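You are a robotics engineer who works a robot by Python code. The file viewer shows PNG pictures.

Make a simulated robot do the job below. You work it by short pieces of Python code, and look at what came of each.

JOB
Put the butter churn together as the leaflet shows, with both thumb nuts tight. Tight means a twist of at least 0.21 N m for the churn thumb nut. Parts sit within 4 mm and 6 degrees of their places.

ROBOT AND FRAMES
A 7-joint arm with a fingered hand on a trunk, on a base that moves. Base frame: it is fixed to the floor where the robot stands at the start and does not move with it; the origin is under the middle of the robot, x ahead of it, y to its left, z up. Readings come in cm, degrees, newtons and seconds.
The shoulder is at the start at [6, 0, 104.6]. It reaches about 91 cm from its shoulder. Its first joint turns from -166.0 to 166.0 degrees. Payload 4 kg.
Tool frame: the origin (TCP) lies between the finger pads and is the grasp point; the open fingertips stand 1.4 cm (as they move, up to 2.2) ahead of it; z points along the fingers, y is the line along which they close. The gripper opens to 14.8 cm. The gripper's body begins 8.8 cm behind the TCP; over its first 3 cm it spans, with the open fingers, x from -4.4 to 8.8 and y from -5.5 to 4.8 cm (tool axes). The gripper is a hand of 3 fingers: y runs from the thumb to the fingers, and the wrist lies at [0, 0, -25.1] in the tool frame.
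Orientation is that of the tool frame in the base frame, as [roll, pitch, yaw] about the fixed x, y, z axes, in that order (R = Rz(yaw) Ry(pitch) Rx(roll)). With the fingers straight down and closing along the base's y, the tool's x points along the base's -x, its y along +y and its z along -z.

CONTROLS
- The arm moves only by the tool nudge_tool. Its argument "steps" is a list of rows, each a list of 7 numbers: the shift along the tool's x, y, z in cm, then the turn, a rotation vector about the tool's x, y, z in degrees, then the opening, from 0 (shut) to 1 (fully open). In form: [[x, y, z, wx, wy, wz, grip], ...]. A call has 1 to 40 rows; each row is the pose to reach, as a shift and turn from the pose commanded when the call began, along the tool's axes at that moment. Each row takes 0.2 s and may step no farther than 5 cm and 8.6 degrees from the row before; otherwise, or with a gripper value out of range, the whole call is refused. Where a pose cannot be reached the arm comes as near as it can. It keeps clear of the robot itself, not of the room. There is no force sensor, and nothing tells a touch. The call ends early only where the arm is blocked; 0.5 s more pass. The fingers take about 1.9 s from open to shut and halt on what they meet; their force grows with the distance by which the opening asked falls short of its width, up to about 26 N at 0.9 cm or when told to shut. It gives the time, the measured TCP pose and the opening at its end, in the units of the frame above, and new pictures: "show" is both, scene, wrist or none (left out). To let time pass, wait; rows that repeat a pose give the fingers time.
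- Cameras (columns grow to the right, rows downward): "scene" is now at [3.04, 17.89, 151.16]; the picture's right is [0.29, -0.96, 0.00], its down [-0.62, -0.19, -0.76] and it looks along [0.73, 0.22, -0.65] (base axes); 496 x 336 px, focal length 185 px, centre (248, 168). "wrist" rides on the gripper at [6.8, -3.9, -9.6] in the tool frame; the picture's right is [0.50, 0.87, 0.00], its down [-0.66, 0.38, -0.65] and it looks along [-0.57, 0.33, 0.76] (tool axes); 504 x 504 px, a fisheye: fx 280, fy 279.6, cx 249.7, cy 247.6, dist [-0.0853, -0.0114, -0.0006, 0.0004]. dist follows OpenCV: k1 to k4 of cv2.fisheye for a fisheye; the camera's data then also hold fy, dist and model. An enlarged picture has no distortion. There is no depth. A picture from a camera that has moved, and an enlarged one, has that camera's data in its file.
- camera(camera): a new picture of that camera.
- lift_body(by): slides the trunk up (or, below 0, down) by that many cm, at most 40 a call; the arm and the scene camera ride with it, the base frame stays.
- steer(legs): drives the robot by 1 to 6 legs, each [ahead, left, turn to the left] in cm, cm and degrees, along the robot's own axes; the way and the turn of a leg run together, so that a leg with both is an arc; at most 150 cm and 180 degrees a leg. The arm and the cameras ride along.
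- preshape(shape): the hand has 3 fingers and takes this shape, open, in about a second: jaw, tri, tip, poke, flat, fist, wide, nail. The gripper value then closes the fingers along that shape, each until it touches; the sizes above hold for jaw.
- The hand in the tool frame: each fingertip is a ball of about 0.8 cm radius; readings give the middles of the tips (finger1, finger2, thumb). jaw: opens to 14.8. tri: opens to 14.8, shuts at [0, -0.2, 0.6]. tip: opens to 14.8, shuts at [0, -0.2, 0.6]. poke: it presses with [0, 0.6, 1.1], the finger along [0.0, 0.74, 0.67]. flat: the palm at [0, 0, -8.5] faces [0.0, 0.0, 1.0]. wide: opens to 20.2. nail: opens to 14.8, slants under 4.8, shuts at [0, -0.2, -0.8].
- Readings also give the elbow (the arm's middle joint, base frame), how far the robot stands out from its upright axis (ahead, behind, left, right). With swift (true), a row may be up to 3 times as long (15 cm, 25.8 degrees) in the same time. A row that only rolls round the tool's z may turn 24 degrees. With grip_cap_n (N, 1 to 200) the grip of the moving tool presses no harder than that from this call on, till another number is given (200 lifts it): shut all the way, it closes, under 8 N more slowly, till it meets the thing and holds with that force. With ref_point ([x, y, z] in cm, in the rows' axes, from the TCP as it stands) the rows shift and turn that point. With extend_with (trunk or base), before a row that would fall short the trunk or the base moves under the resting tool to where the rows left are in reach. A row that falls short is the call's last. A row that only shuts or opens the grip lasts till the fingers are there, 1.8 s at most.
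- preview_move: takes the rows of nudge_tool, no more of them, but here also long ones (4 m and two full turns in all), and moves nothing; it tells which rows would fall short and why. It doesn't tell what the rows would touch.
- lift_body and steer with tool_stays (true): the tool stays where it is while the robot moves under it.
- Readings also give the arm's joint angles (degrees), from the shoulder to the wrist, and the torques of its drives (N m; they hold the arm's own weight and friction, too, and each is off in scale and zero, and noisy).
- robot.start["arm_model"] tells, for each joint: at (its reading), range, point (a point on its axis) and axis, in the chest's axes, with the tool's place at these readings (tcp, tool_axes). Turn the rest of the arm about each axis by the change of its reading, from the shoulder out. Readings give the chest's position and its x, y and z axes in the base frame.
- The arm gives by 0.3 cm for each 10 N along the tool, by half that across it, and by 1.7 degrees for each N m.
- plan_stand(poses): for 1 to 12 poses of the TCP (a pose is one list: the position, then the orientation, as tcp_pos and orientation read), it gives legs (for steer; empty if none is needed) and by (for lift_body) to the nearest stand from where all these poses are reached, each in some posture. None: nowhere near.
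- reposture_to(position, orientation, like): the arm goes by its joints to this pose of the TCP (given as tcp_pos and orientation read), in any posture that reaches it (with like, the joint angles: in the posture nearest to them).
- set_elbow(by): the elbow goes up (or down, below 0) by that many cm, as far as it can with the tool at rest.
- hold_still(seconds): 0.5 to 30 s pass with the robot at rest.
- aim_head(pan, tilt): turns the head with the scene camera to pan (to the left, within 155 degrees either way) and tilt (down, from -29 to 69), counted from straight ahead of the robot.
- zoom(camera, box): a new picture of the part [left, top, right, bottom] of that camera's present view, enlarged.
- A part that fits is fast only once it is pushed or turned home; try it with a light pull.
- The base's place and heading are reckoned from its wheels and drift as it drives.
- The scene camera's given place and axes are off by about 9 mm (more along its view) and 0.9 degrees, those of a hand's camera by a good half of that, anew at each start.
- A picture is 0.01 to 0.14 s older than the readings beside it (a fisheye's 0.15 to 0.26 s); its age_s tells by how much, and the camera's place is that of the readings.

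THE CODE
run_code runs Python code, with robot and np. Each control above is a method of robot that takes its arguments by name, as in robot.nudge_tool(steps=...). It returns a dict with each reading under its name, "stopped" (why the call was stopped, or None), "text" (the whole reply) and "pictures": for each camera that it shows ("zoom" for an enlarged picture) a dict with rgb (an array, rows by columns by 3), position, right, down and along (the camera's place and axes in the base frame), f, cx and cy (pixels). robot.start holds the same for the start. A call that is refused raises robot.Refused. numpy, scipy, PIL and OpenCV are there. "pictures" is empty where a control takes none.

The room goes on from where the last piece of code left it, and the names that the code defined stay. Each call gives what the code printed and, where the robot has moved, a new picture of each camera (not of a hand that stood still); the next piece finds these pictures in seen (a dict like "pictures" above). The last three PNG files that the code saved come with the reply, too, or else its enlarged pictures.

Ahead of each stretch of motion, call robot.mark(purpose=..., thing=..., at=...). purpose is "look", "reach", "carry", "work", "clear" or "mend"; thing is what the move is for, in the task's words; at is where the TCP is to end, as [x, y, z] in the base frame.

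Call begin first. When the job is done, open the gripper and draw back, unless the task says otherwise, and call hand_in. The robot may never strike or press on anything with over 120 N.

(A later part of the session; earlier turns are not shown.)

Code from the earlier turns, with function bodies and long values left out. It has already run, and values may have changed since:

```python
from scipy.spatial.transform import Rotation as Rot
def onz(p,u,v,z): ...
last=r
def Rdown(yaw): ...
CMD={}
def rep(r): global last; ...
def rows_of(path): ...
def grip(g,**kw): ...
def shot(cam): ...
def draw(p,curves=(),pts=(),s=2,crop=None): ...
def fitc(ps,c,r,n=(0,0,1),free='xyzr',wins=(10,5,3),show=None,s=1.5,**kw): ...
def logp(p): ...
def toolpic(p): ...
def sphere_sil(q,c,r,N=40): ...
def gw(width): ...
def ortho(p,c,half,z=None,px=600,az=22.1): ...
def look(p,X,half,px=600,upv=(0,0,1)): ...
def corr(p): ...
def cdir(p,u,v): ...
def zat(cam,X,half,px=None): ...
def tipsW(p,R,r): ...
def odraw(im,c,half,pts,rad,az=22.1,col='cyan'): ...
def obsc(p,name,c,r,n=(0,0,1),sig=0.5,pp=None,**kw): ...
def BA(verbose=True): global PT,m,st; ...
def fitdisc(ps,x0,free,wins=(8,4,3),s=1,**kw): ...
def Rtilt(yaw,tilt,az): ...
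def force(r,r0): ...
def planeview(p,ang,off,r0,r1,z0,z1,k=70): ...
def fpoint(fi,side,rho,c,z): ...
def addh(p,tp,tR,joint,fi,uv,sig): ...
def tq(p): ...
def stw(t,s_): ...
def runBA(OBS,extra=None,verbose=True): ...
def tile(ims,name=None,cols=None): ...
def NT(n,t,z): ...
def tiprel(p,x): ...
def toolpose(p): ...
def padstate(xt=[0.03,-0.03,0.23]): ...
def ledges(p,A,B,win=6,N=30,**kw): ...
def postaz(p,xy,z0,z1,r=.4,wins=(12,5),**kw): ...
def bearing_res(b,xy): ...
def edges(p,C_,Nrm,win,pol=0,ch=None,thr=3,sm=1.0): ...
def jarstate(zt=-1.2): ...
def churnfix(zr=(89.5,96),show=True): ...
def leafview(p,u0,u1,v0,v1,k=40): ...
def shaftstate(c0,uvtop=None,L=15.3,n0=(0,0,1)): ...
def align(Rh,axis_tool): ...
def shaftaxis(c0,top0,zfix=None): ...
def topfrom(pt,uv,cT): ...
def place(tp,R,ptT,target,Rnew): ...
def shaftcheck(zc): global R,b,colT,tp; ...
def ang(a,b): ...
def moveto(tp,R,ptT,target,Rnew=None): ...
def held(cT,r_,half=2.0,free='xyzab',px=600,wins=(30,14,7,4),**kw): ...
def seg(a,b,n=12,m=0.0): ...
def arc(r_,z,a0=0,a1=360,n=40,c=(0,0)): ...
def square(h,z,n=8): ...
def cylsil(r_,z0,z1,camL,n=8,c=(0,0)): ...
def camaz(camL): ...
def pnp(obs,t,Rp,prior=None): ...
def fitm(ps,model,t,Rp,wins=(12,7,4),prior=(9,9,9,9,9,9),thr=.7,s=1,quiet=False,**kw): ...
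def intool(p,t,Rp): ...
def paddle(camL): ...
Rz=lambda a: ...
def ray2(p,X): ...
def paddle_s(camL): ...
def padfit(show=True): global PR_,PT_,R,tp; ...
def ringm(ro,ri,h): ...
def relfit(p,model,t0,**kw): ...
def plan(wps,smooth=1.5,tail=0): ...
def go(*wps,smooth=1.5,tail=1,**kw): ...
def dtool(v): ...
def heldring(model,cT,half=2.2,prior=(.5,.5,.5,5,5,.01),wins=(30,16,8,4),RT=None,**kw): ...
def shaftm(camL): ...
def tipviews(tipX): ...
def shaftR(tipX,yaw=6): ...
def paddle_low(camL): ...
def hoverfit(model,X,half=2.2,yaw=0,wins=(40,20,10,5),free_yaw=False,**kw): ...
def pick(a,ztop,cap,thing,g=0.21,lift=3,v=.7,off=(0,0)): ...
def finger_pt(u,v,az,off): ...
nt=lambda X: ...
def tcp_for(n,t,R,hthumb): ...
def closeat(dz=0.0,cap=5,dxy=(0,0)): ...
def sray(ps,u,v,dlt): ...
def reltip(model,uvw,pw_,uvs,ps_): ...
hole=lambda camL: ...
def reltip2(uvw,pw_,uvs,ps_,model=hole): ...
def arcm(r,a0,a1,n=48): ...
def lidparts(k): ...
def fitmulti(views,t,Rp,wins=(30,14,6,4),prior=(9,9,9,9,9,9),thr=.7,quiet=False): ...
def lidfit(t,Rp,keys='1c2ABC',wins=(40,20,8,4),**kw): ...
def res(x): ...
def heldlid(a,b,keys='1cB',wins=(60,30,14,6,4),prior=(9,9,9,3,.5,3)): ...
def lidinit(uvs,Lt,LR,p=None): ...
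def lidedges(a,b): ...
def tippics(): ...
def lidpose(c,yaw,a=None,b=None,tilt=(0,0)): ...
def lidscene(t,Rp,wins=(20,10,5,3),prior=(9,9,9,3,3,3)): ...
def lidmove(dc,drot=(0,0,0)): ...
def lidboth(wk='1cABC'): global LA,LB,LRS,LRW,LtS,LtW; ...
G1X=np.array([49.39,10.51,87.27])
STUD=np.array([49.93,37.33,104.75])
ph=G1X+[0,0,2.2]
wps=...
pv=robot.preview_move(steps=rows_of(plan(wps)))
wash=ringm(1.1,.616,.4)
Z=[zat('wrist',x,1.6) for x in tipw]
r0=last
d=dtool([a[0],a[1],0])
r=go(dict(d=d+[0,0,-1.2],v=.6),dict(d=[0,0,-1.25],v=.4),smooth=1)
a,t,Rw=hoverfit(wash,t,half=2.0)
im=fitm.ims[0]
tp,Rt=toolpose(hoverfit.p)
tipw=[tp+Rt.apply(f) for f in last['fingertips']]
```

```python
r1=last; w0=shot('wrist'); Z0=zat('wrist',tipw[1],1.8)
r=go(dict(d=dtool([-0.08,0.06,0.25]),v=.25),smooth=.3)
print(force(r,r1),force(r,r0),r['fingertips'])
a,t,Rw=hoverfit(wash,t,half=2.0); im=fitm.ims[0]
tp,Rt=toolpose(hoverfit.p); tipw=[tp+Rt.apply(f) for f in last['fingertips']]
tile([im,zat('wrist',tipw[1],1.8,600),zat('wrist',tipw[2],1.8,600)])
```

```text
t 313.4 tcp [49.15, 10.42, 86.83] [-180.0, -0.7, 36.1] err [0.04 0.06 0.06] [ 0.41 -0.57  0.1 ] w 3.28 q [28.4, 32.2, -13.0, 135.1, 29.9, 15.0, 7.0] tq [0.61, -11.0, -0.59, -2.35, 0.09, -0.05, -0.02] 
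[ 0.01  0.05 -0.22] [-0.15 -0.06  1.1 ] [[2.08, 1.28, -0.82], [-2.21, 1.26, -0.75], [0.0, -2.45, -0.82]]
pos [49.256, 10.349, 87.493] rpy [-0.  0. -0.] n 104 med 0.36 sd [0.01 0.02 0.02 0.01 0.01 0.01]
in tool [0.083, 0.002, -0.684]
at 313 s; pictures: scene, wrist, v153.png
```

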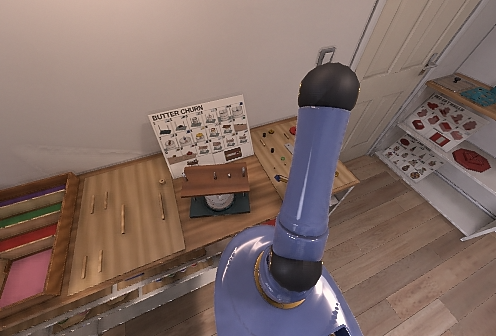

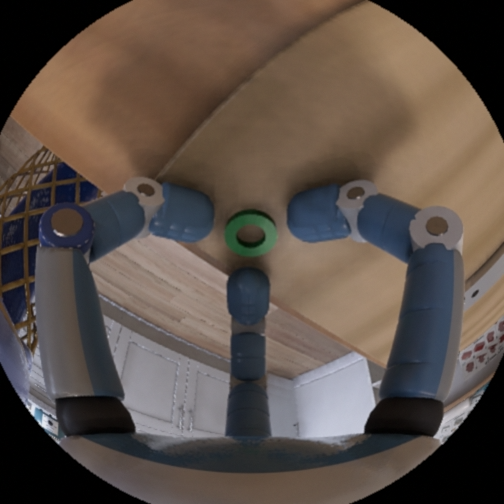

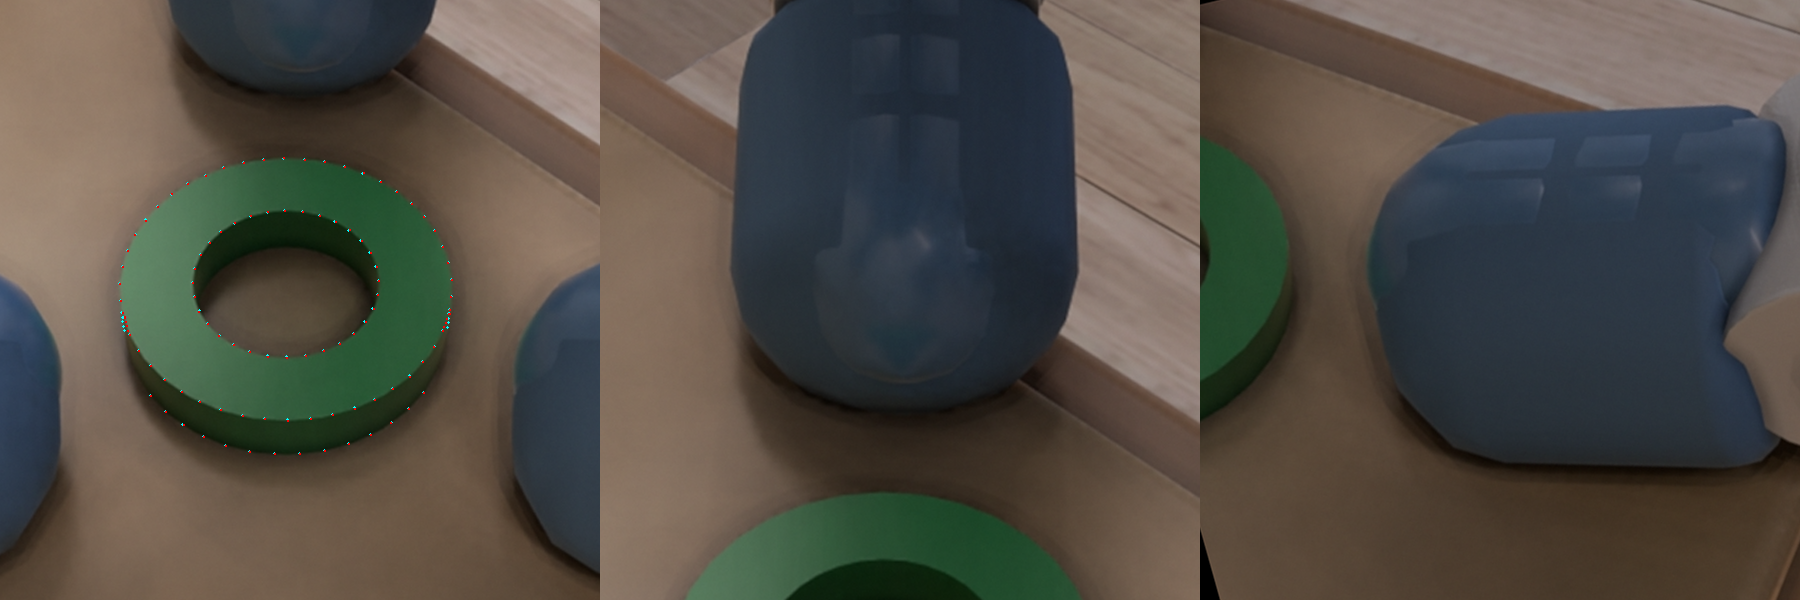

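```python
r1=last
r=closeat(0.2,5,(0.06,0.0))
print(force(r,r1))
HT,HR=heldring(wash,np.array([0,0,-.88]),half=2.0)
tile([fitm.ims[0]])
```

```text
t 314.5 tcp [49.2, 10.56, 86.8] [-180.0, -0.8, 36.1] err [0.04 0.17 0.23] [ 0.47 -0.65  0.1 ] w 1.73 q [28.3, 32.3, -13.0, 134.9, 30.0, 14.9, 7.2] tq [-0.37, -9.74, -0.82, -1.36, -0.07, 0.07, 0.04] 
tips [[1.4, 0.83, -0.81], [-1.46, 0.82, -0.76], [0.01, -1.7, -0.83]]
[1.12 0.24 3.15]
pos [49.121, 10.451, 87.534] rpy [-0.15  0.27 35.99] n 91 med 0.21 sd [0.01 0.03 0.04 0.62 0.63 0.01]
in tool [-0.084, 0.047, -0.783] axis [ 0.87 -0.12]
at 314 s; pictures: scene, wrist, v154.png
```

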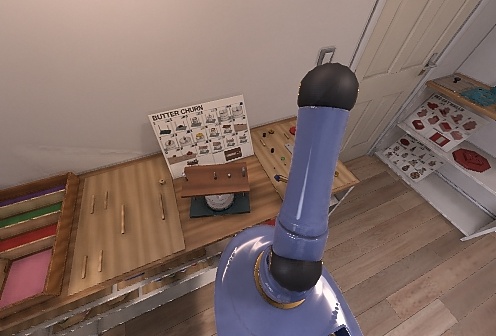

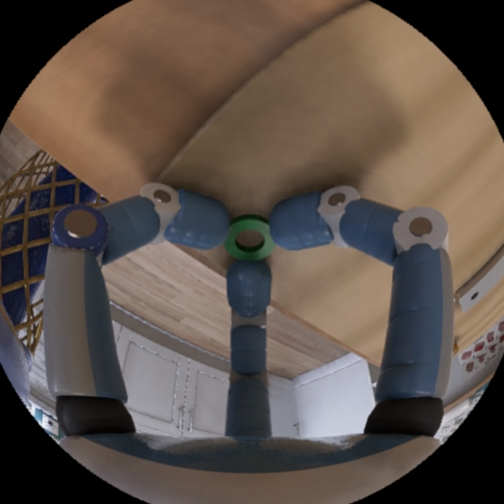

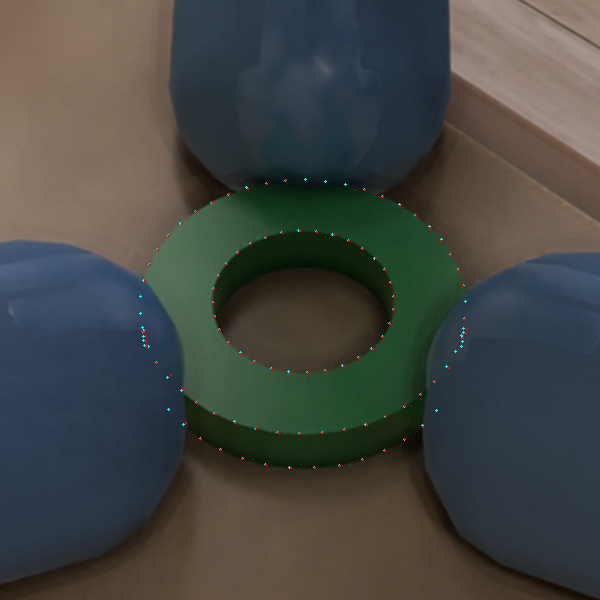

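```python
robot.mark(purpose='carry',thing='first green washer',at=[49.3,42.4,103.0])
r=go(dict(d=[0,0,3.2],v=.8),smooth=1); print(r['fingertips'])
HT,HR=heldring(wash,HT,half=2.0)
tile([fitm.ims[0]])
```

```text
t 315.9 tcp [49.26, 10.41, 89.79] [-180.0, -0.8, 36.1] err [0.1  0.02 0.02] [ 0.47 -0.65  0.1 ] w 1.82 q [23.9, 27.5, -18.1, 135.3, 26.6, 20.0, 10.4] tq [-0.28, -10.27, -1.22, -2.95, -0.05, 0.11, 0.03] 
[[1.29, 0.75, -0.84], [-1.43, 0.8, -0.88], [-0.03, -1.69, -0.86]]
pos [49.117, 10.36, 90.187] rpy [-1.51  0.32 36.01] n 74 med 0.37 sd [0.02 0.04 0.06 0.81 0.8  0.01]
in tool [-0.023, -0.058, -0.666] axis [ 0.94 -1.45]
at 316 s; pictures: scene, wrist, v155.png
```

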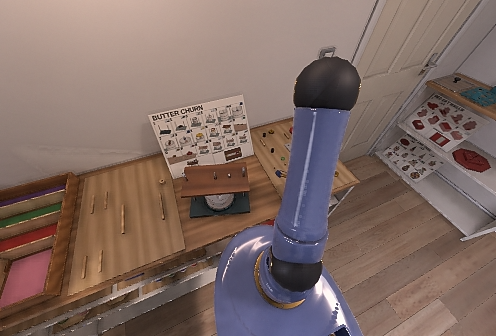

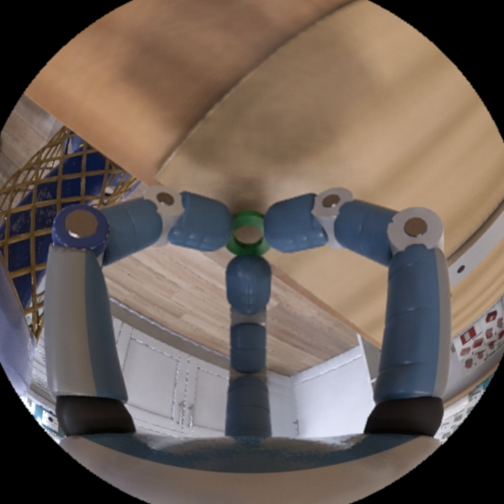

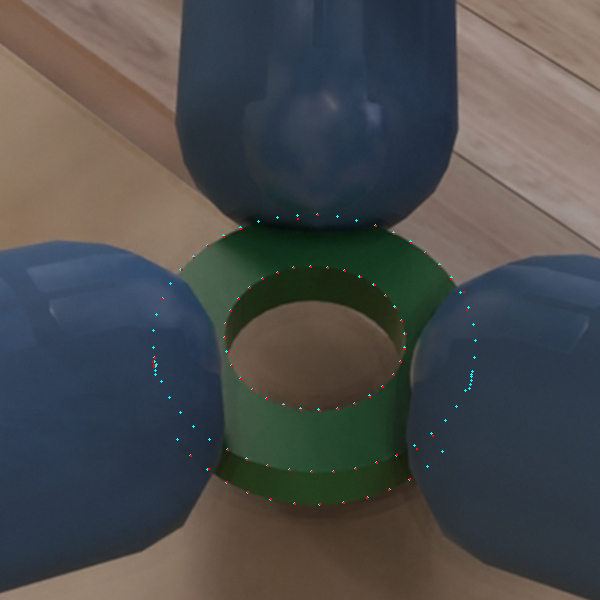

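```python
Rn=Rot.from_rotvec(np.radians([-0.2,0.5,0]))*Rdown(36)
pt=STUD+[0.08,0,1.9]-Rn.apply(HT)
wps=[dict(p=[49.3,13,101],v=3),dict(p=[49.5,23,110.7],R=Rn,v=3.2),dict(p=pt+[0,-1.5,4.6],v=3),dict(p=pt+[0,0,2.5],v=1.5),dict(p=pt+[0,0,.7],v=1.2),dict(p=pt,v=.5)]
pv=robot.preview_move(steps=rows_of(plan(wps))); print(pv['text'])
if 'every row is in reach' in pv['text']:
    r=go(*wps); print(r['fingertips'])
    HT,HR=heldring(wash,HT,half=2.0); im=fitm.ims[0]
    pw=zat('wrist',STUD+[0,0,.3],2.2,600); ps=zat('scene',STUD+[0,0,.8],3,600)
    tile([im,pw,ps])
```

```text
every row is in reach
fingertips at the last pose, as now bent (base frame): [[51.5, 37.5, 106.9], [49.4, 35.9, 106.9], [49.0, 38.7, 106.9]]
t 320.3 tcp [50.02, 37.32, 106.01] [179.9, 0.4, 36.0] err [-0.04  0.03  0.03] [-0.12 -0.24  0.  ] w 0.0 q [-19.7, 7.8, -13.8, 121.5, 2.2, 51.3, 80.3] tq [-0.11, -8.97, -0.24, -5.37, 0.02, 0.0, 0.0] 
[[0.68, 0.36, -0.73], [-0.7, 0.45, -0.61], [-0.03, -0.83, -0.67]]
pos [49.95, 37.643, 106.752] rpy [-1.48 -1.87 35.95] n 30 med 1.18 sd [0.03 0.07 0.09 1.31 1.46 0.01]
in tool [0.167, -0.232, -0.768] axis [-2.18 -1.36]
at 320 s; pictures: scene, wrist, v156.png
```

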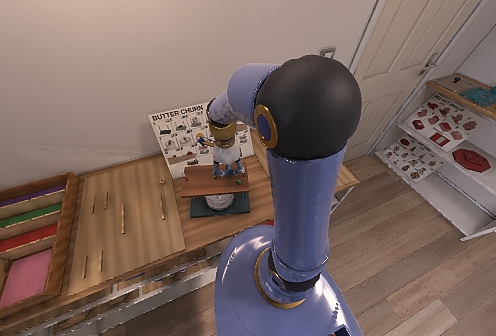

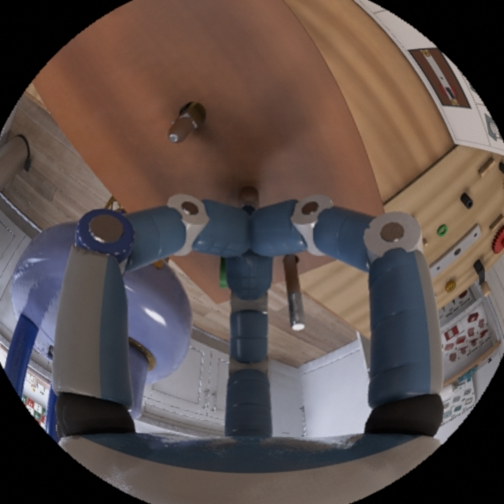

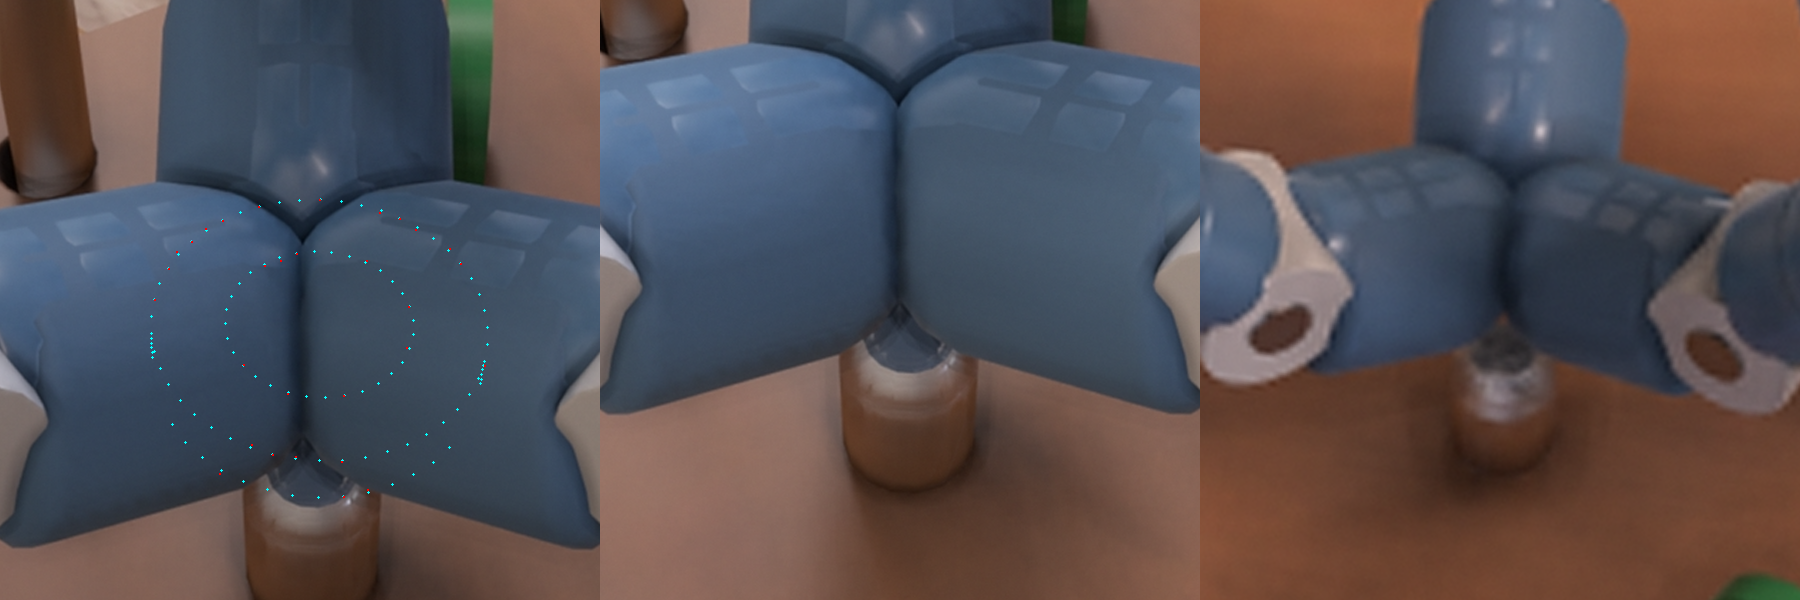

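```python
s=shot('scene'); X=onz(corr(s),237,182,104.0); print(X)
ps=zat('scene',X,3.5,700); pw=zat('wrist',X,3,700)
tile([ps,pw])
```

```text
[ 47.21  34.36 104.  ]
at 320 s; pictures: v157.png
```

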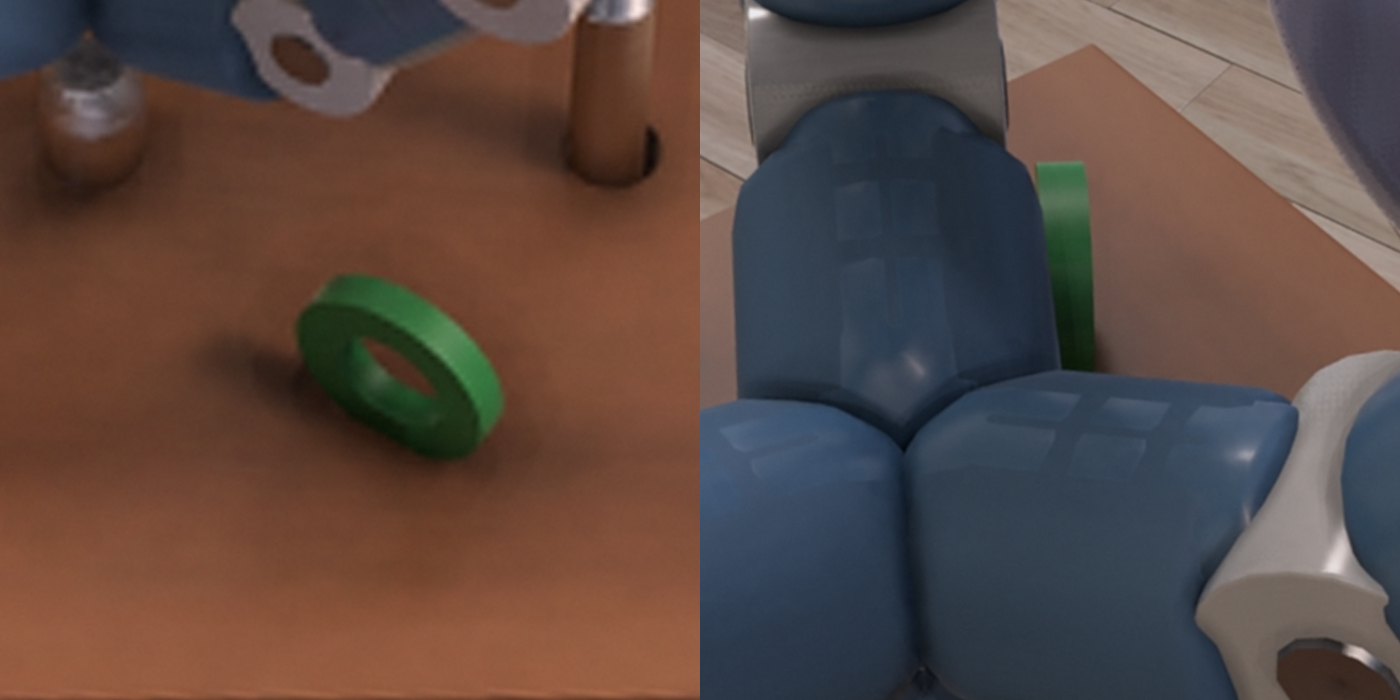

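```python
def standing(c,az): return np.array(c,float),Rz(az)*Rot.from_euler('y',90,degrees=True)   # local z = face normal at azimuth az
best=None
ps=zat('scene',X+[0,0,.2],2.2,600)
c0=onz(corr(ps),300,300,104.25)
def wm(camL):
    az=camaz(camL); return [arc(1.1,0,n=40),arc(.616,0,n=24),arc(1.1,-.4,az-70,az+70,16)]
tile([ps])
c=onz(corr(zat('scene',X,3.5,700)),385,380,104.25); print(c)
t,Rw=standing(c,156)
t,Rw=fitm(ps,wm,t,Rw,prior=(1,1,.02,.1,.1,15),wins=(40,20,10,5))
nrm=Rw.apply([0,0,1]); print('normal az',np.degrees(np.arctan2(nrm[1],nrm[0])))
WC=t-.2*nrm; print(WC)
tile(fitm.ims+[draw(pw,[t+Rw.apply(arc(1.1,0,n=40)[0]),t+Rw.apply(arc(1.1,-.4,n=40)[0])],s=1)])
```

```text
[ 46.72  33.96 104.25]
pos [46.704, 33.932, 104.25] rpy [ -0.01  90.   152.28] n 73 med 0.81 sd [0.01 0.01 0.02 0.1  0.1  0.44]
normal az 152.2973444909901
[ 46.88  33.84 104.25]
at 320 s; pictures: v158.png, v159.png
```

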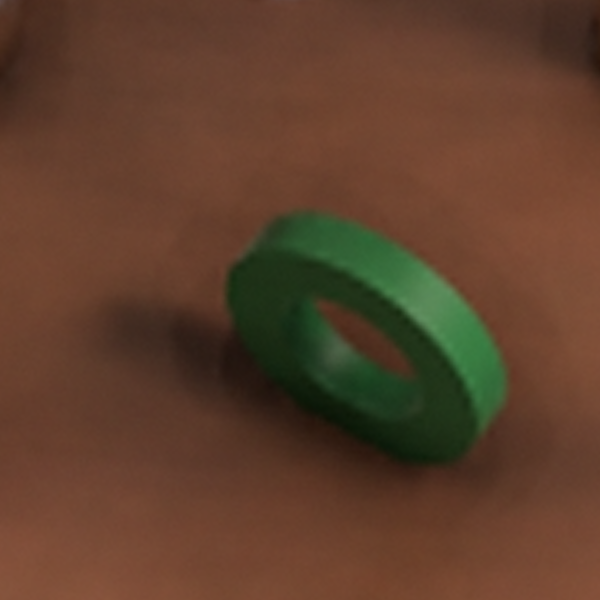

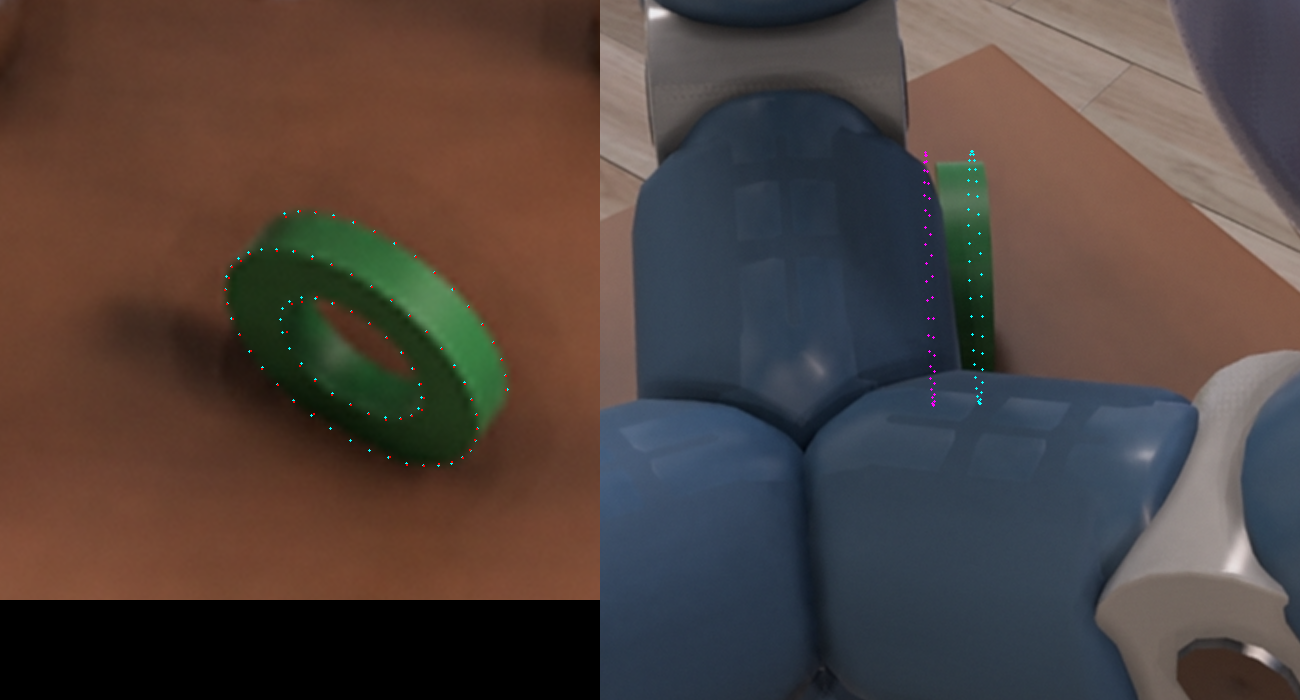

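```python
WC=np.array([46.86,33.85,104.25]); u=np.array([np.cos(np.radians(332)),np.sin(np.radians(332)),0])
C=WC+1.25*u+[0.08,0,0]
Rn=Rot.from_rotvec(np.radians([-0.1,0.4,0]))*Rdown(62)
robot.mark(purpose='mend',thing='first green washer',at=[round(C[0],1),round(C[1],1),104.1])
r=go(dict(p=[48.6,35.6,106.4],R=Rot.from_rotvec(np.radians([-0.1,0.4,0]))*Rdown(49),g=.2,v=1.0,w=6),dict(p=[C[0],C[1],106.2],R=Rn,g=.28,v=1.0,w=6),dict(p=[C[0],C[1],104.1],v=.6),smooth=1)
print(r['fingertips'])
pw=zat('wrist',WC+u*1.0,3.2,700); ps=zat('scene',WC+u,4,700)
tile([pw,ps])
```

```text
t 322.6 tcp [47.97, 33.35, 104.0] [180.0, -0.2, 61.8] err [-0.07  0.09 -0.1 ] [ 0.28 -0.49 -0.2 ] w 3.98 q [-15.5, 4.1, -14.1, 130.1, 1.6, 45.7, 50.1] tq [-0.17, -7.92, -0.05, -4.7, 0.04, -0.06, 0.02] 
[[2.44, 1.38, -0.85], [-2.46, 1.45, -0.85], [-0.03, -2.9, -0.79]]
at 323 s; pictures: scene, wrist, v160.png
```

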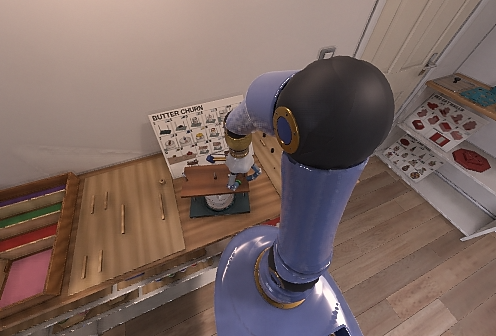

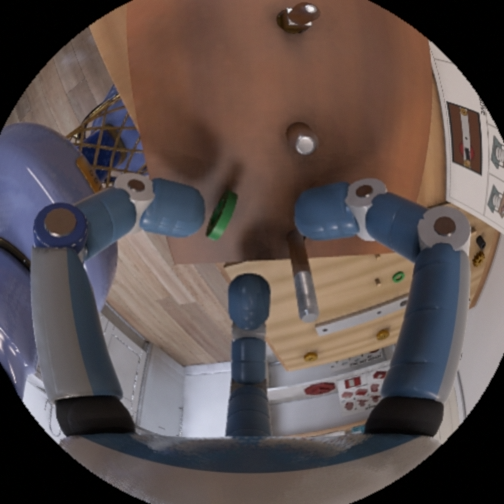

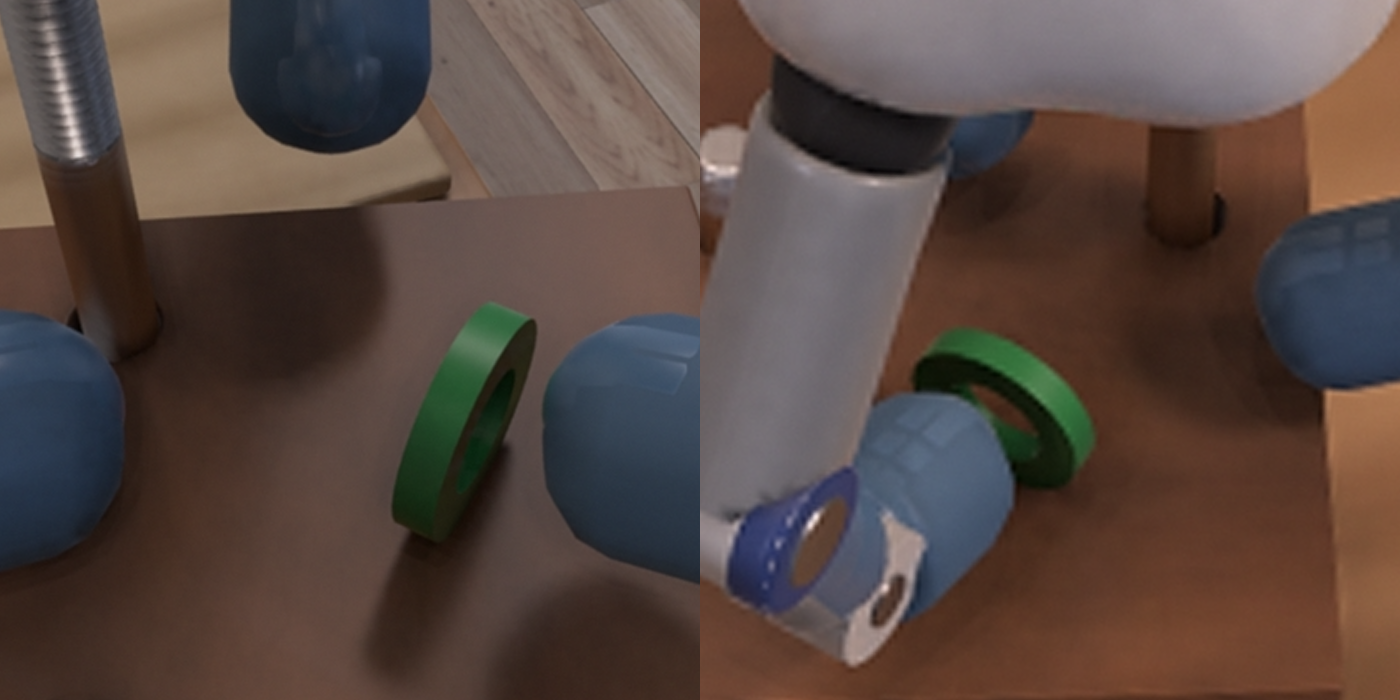

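```python
r=go(dict(g=.09,T=5),dict(g=.09,T=1),dict(g=.225,T=2),smooth=.5)
print(r['fingertips'])
pw=zat('wrist',np.r_[C[:2],103.5],3.2,700); ps=zat('scene',np.r_[C[:2],103.5],4,700)
tile([pw,ps])
```

```text
t 327.0 tcp [47.98, 33.36, 104.01] [180.0, -0.3, 61.8] err [-0.06  0.1  -0.09] [ 0.36 -0.54 -0.2 ] w 3.27 q [-15.6, 4.1, -14.1, 130.1, 1.6, 45.7, 50.2] tq [-0.04, -7.56, -0.14, -4.99, 0.04, 0.0, -0.01] 
[[2.05, 1.23, -0.7], [-2.13, 1.21, -0.82], [-0.01, -2.52, -0.74]]
at 327 s; pictures: scene, wrist, v161.png
```

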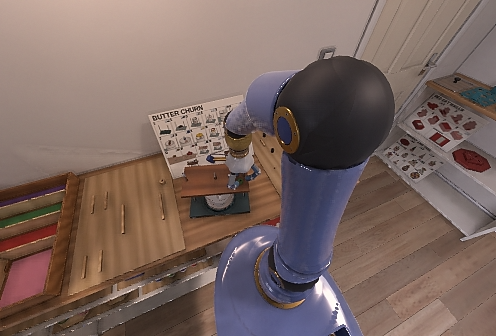

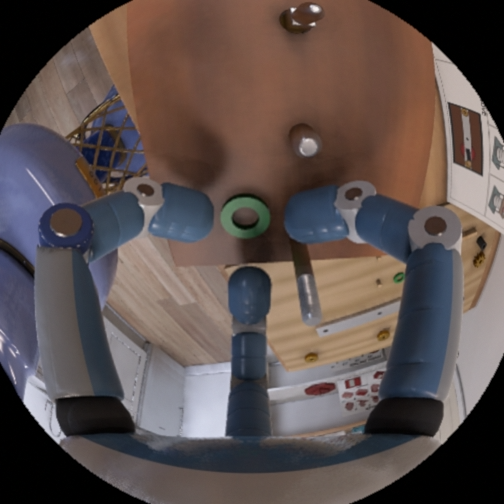

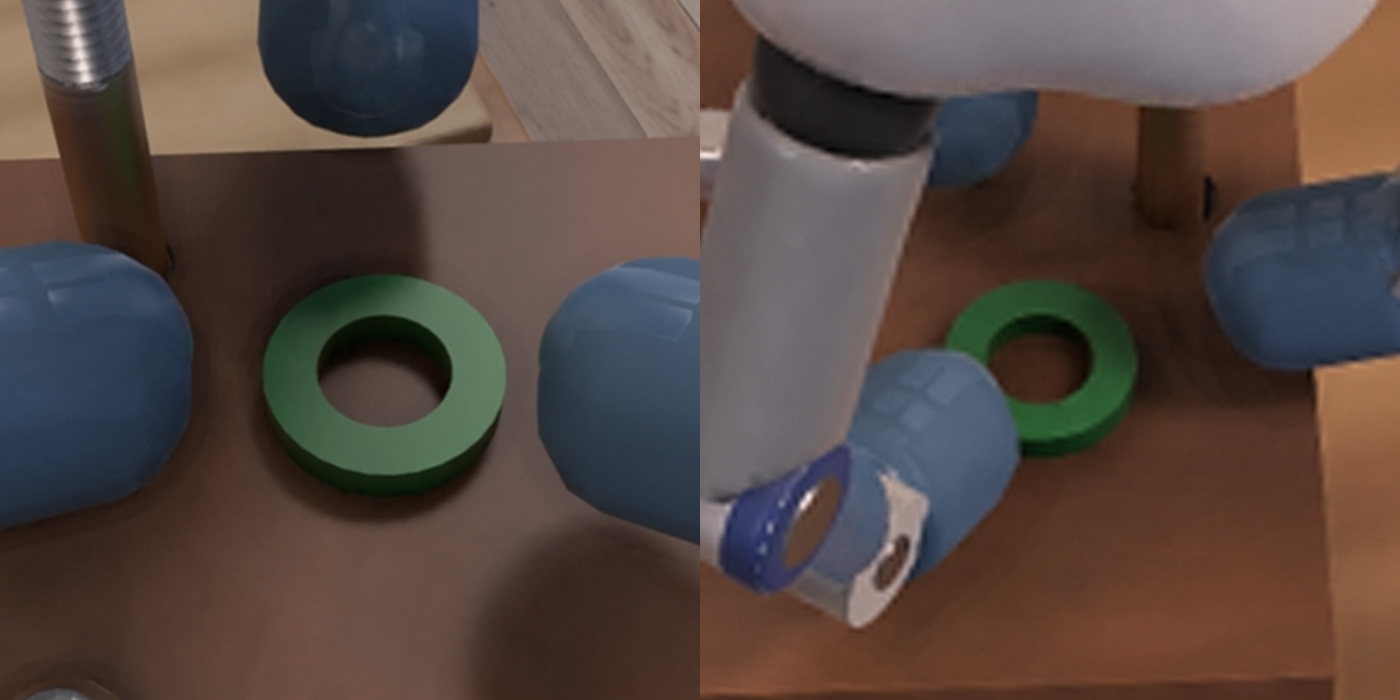

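```python
a,t,Rw=hoverfit(wash,np.r_[C[:2]+[-.3,.2],103.55],half=2.0)
r0=last
d=dtool([a[0],a[1],a[2]+0.85]); print(d)
robot.mark(purpose='mend',thing='first green washer',at=(CMD['p']+d).round(1).tolist())
r=go(dict(d=d*[1,1,.5],v=.4),dict(d=d*[0,0,.5],v=.3),smooth=.6)
print(force(r,r0))
a,t,Rw=hoverfit(wash,t,half=2.0)
tile(fitm.ims)
```

```text
pos [47.717, 33.435, 103.457] rpy [-0. -0.  0.] n 103 med 0.21 sd [0.   0.02 0.02 0.01 0.01 0.01]
in tool [0.014, -0.244, 0.518]
[-0.22  0.12 -1.37]
t 328.3 tcp [47.79, 33.49, 102.93] [180.0, -0.3, 61.8] err [-0.04  0.1   0.2 ] [ 0.36 -0.54 -0.2 ] w 3.3 q [-15.6, 5.4, -13.9, 131.4, 2.1, 43.1, 50.1] tq [-0.21, -7.48, -0.06, -4.24, 0.02, 0.02, 0.03] 
[0.21 0.05 1.75]
pos [47.796, 33.272, 103.582] rpy [-0. -0.  0.] n 103 med 0.19 sd [0.   0.02 0.02 0.01 0.01 0.01]
in tool [-0.006, 0.03, -0.73]
at 328 s; pictures: scene, wrist, v162.png
```

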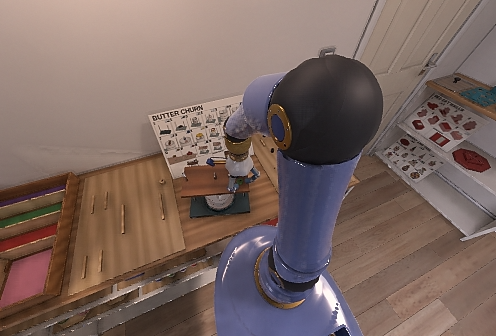

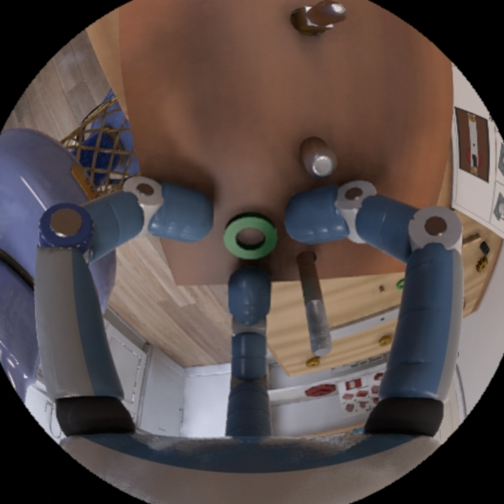

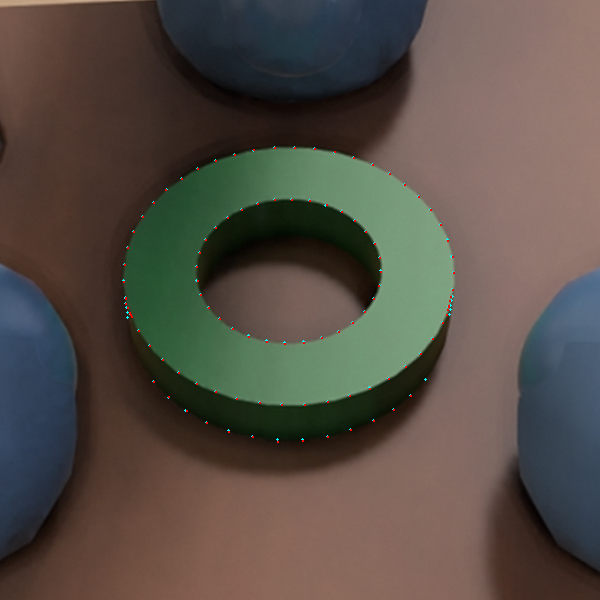

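```python
r1=last
r=closeat(0.08,3); print(force(r,r1))
HT,HR=heldring(wash,np.array([0,0,-.8]),half=2.0); im=fitm.ims[0]
rr=np.hypot(*np.array(r['fingertips'])[:,:2].T); print(rr)
ims=[im]
if rr.max()<1.85 and HT[2]<-0.68:
    robot.mark(purpose='carry',thing='first green washer',at=[49.9,37.3,103.0])
    r=go(dict(d=[0,0,2.7],v=.8),smooth=1,tail=0,grip_cap_n=1.5); print(r['fingertips'])
    HT,HR=heldring(wash,HT,half=2.0); ims+=fitm.ims
tile(ims)
```

```text
t 329.2 tcp [47.83, 33.42, 102.79] [180.0, -0.3, 61.8] err [0.01 0.03 0.14] [ 0.36 -0.54 -0.2 ] w 2.2 q [-15.6, 5.6, -13.9, 131.2, 2.3, 43.1, 49.9] tq [-0.14, -6.63, 0.05, -3.92, -0.01, 0.07, 0.02] 
tips [[1.58, 0.89, -0.85], [-1.6, 0.94, -0.83], [-0.05, -1.75, -0.85]]
[0.07 0.09 1.68]
pos [47.775, 33.334, 103.409] rpy [-0.06  0.16 61.69] n 98 med 0.25 sd [0.   0.03 0.04 0.55 0.59 0.01]
in tool [-0.065, -0.043, -0.794] axis [ 0.42 -0.11]
[1.81 1.86 1.75]
at 329 s; pictures: scene, wrist, v163.png
```

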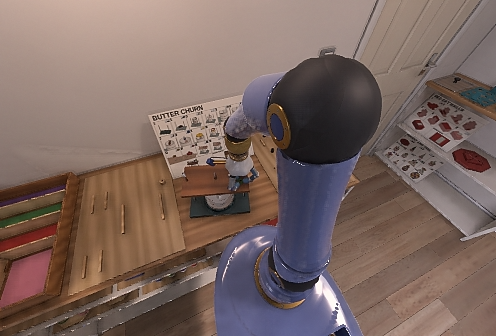

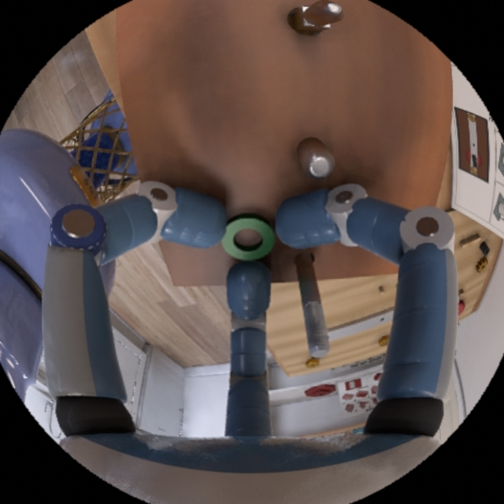

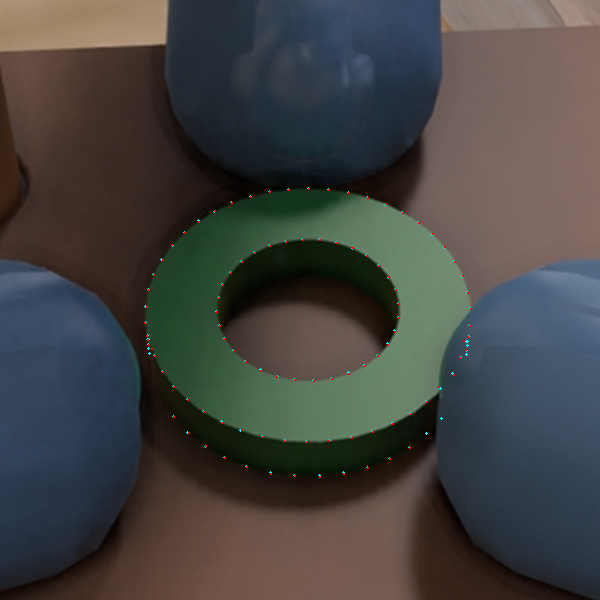

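```python
r=grip(0.0,grip_cap_n=5)
HT,HR=heldring(wash,HT,half=2.0); im=fitm.ims[0]
rr=np.hypot(*np.array(r['fingertips'])[:,:2].T); print(rr,r['width'])
ims=[im]
if r['width']<1.9 and HT[2]<-0.68:
    robot.mark(purpose='carry',thing='first green washer',at=[49.9,37.3,103.0])
    r=go(dict(d=[0,0,2.7],v=.8),smooth=1,tail=0,grip_cap_n=1.5); print(r['fingertips'])
    HT,HR=heldring(wash,HT,half=2.0); ims+=fitm.ims
tile(ims)
```

```text
t 329.9 tcp [47.84, 33.41, 102.78] [180.0, -0.3, 61.8] err [0.02 0.02 0.13] [ 0.36 -0.54 -0.2 ] w 1.76 q [-15.6, 5.6, -13.9, 131.2, 2.3, 43.1, 49.9] tq [-0.04, -6.42, -0.05, -3.81, 0.07, 0.02, -0.01] 
tips [[1.33, 0.81, -0.9], [-1.47, 0.77, -0.91], [0.01, -1.63, -1.0]]
pos [47.773, 33.374, 103.392] rpy [-0.02 -0.06 61.69] n 75 med 0.31 sd [0.   0.04 0.05 0.75 0.72 0.01]
in tool [-0.036, -0.071, -0.788] axis [ 0.2  -0.08]
[1.56 1.66 1.63] 1.76
t 331.4 tcp [47.7, 33.65, 105.3] [180.0, -0.3, 61.8] err [-0.12  0.26 -0.05] [ 0.36 -0.54 -0.2 ] w 1.6 q [-16.0, 2.4, -13.7, 129.4, 1.0, 48.0, 51.5] tq [0.12, -6.69, -0.11, -5.28, 0.05, 0.05, -0.01] 
[[1.28, 0.8, -0.83], [-1.33, 0.74, -0.83], [0.0, -1.71, -0.85]]
pos [47.736, 33.753, 105.969] rpy [-2.32  1.3  61.76] n 79 med 0.38 sd [0.01 0.04 0.05 0.78 0.79 0.01]
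in tool [-0.033, -0.168, -0.556] axis [ 1.52 -2.32]
at 331 s; pictures: scene, wrist, v164.png
```

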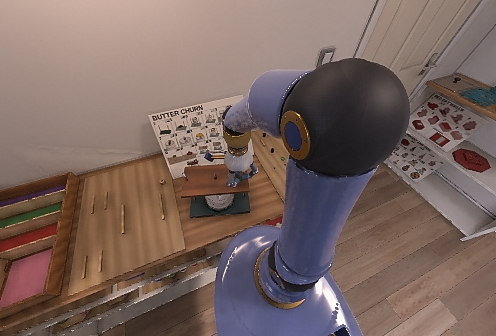

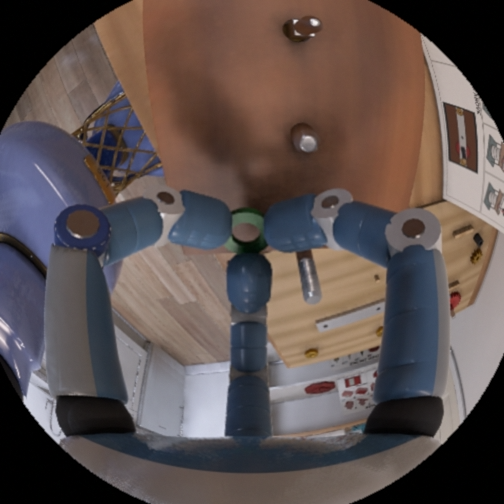

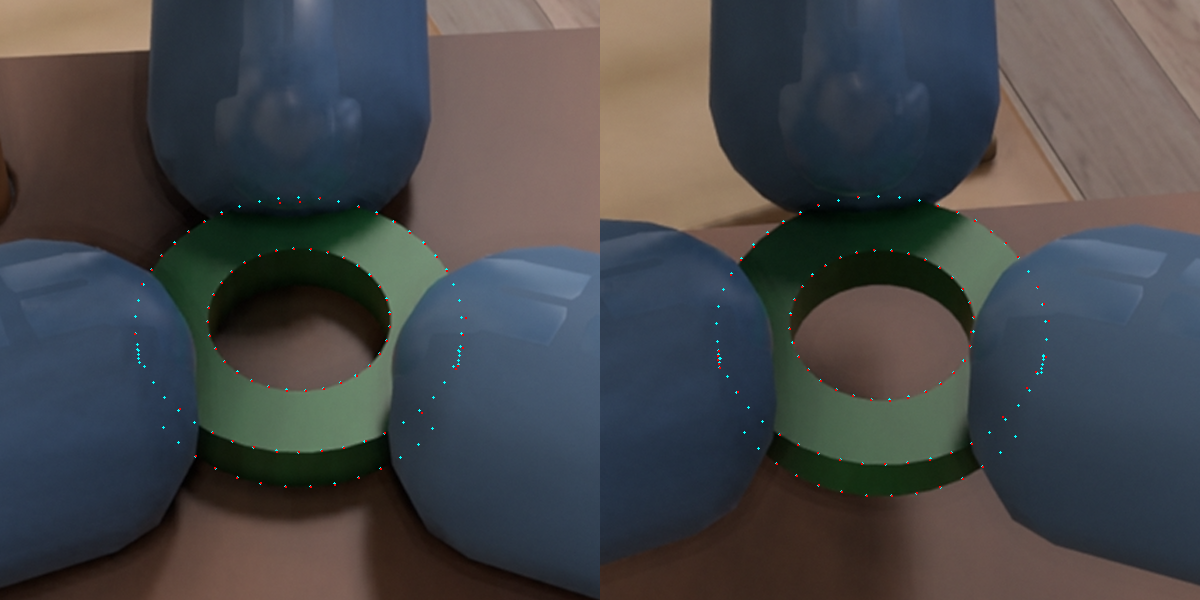

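```python
Rn=Rot.from_rotvec(np.radians([-0.1,0.4,0]))*Rdown(38)
HTe=HT+[0,0,.05]
pt=STUD+[0.10,-0.03,0.62]-Rn.apply(HTe); print(pt)
r=go(dict(p=[pt[0]-.15,pt[1]-.3,105.3],R=Rn,v=1.2,w=7),dict(p=pt,v=.4),smooth=1,tail=0); print(r['fingertips'],r['width'])
HT,HR=heldring(wash,HT,half=2.0); im=fitm.ims[0]
pw=zat('wrist',STUD+[0,0,.2],2.0,600); ps=zat('scene',STUD+[0,0,.2],2.5,600)
tile([im,pw,ps])
```

```text
[ 50.16  37.19 104.86]
t 332.9 tcp [50.04, 37.06, 104.87] [-179.8, 0.1, 37.9] err [-0.12 -0.13  0.01] [ 0.2 -0.2 -0.1] w 1.59 q [-18.6, 9.0, -13.2, 122.2, 3.0, 49.2, 77.3] tq [0.25, -9.44, -0.11, -4.94, 0.09, -0.07, -0.03] 
[[1.28, 0.8, -0.83], [-1.33, 0.74, -0.83], [0.0, -1.71, -0.85]] 1.59
pos [49.957, 37.217, 105.491] rpy [-1.57  2.27 37.87] n 79 med 0.42 sd [0.01 0.04 0.05 0.84 0.77 0.01]
in tool [-0.051, -0.158, -0.535] axis [ 2.05 -1.74]
at 333 s; pictures: scene, wrist, v165.png
```

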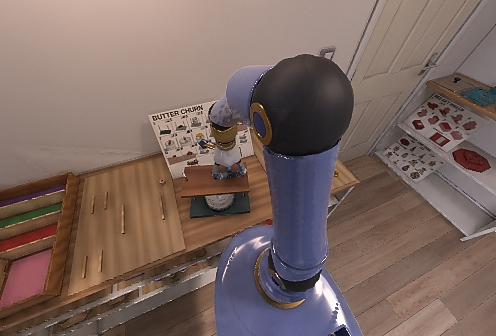

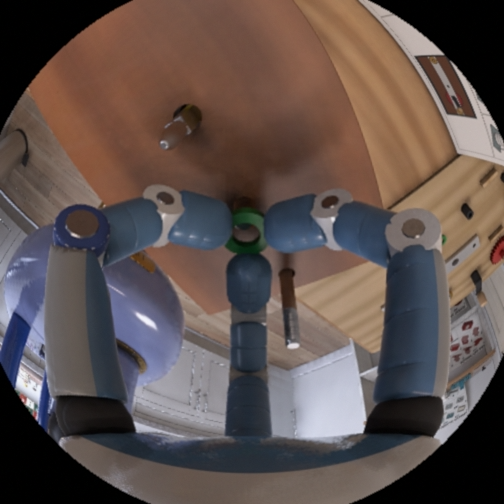

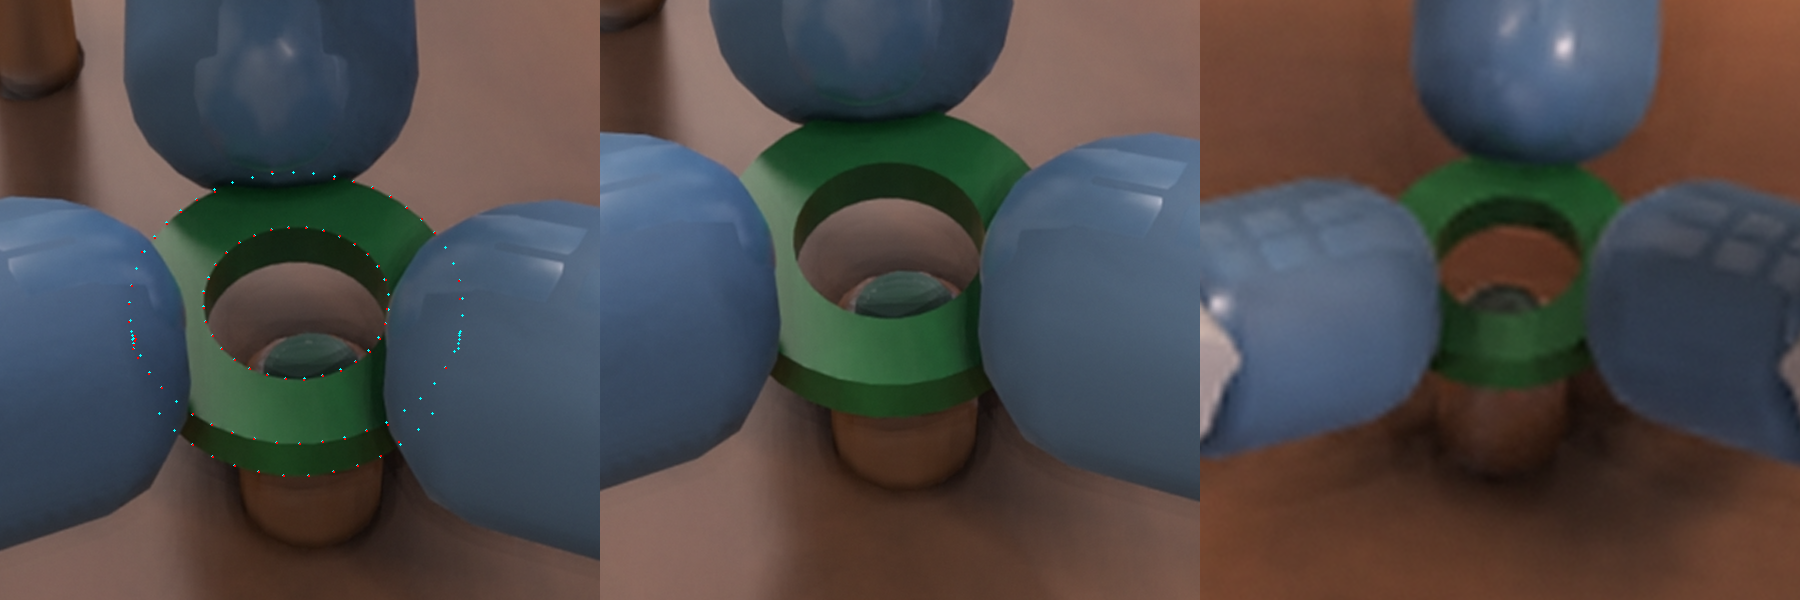

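```python
r0=last
r=go(dict(d=[-0.09,0.04,-0.2],v=.25),dict(d=[0,0,-1.5],v=.4),smooth=.6,tail=0); print(force(r,r0),r['width'])
HT,HR=heldring(wash,HT,half=2.0); im=fitm.ims[0]
tile([im,zat('scene',STUD+[0,0,-1],2.5,600)])
```

```text
t 334.4 tcp [50.07, 37.29, 103.11] [-179.7, 0.1, 38.0] err [ 0.    0.06 -0.05] [ 0.27 -0.14 -0.  ] w 1.59 q [-18.5, 10.8, -13.0, 123.6, 3.7, 46.1, 76.8] tq [0.03, -9.38, -0.17, -4.78, 0.07, -0.08, 0.0] 
[-0.03  0.05  0.44] 1.59
pos [49.903, 37.447, 103.733] rpy [-1.22  1.56 37.93] n 72 med 0.55 sd [0.02 0.04 0.06 0.88 0.83 0.01]
in tool [-0.029, -0.171, -0.589] axis [ 1.52 -1.39]
at 334 s; pictures: scene, wrist, v166.png
```

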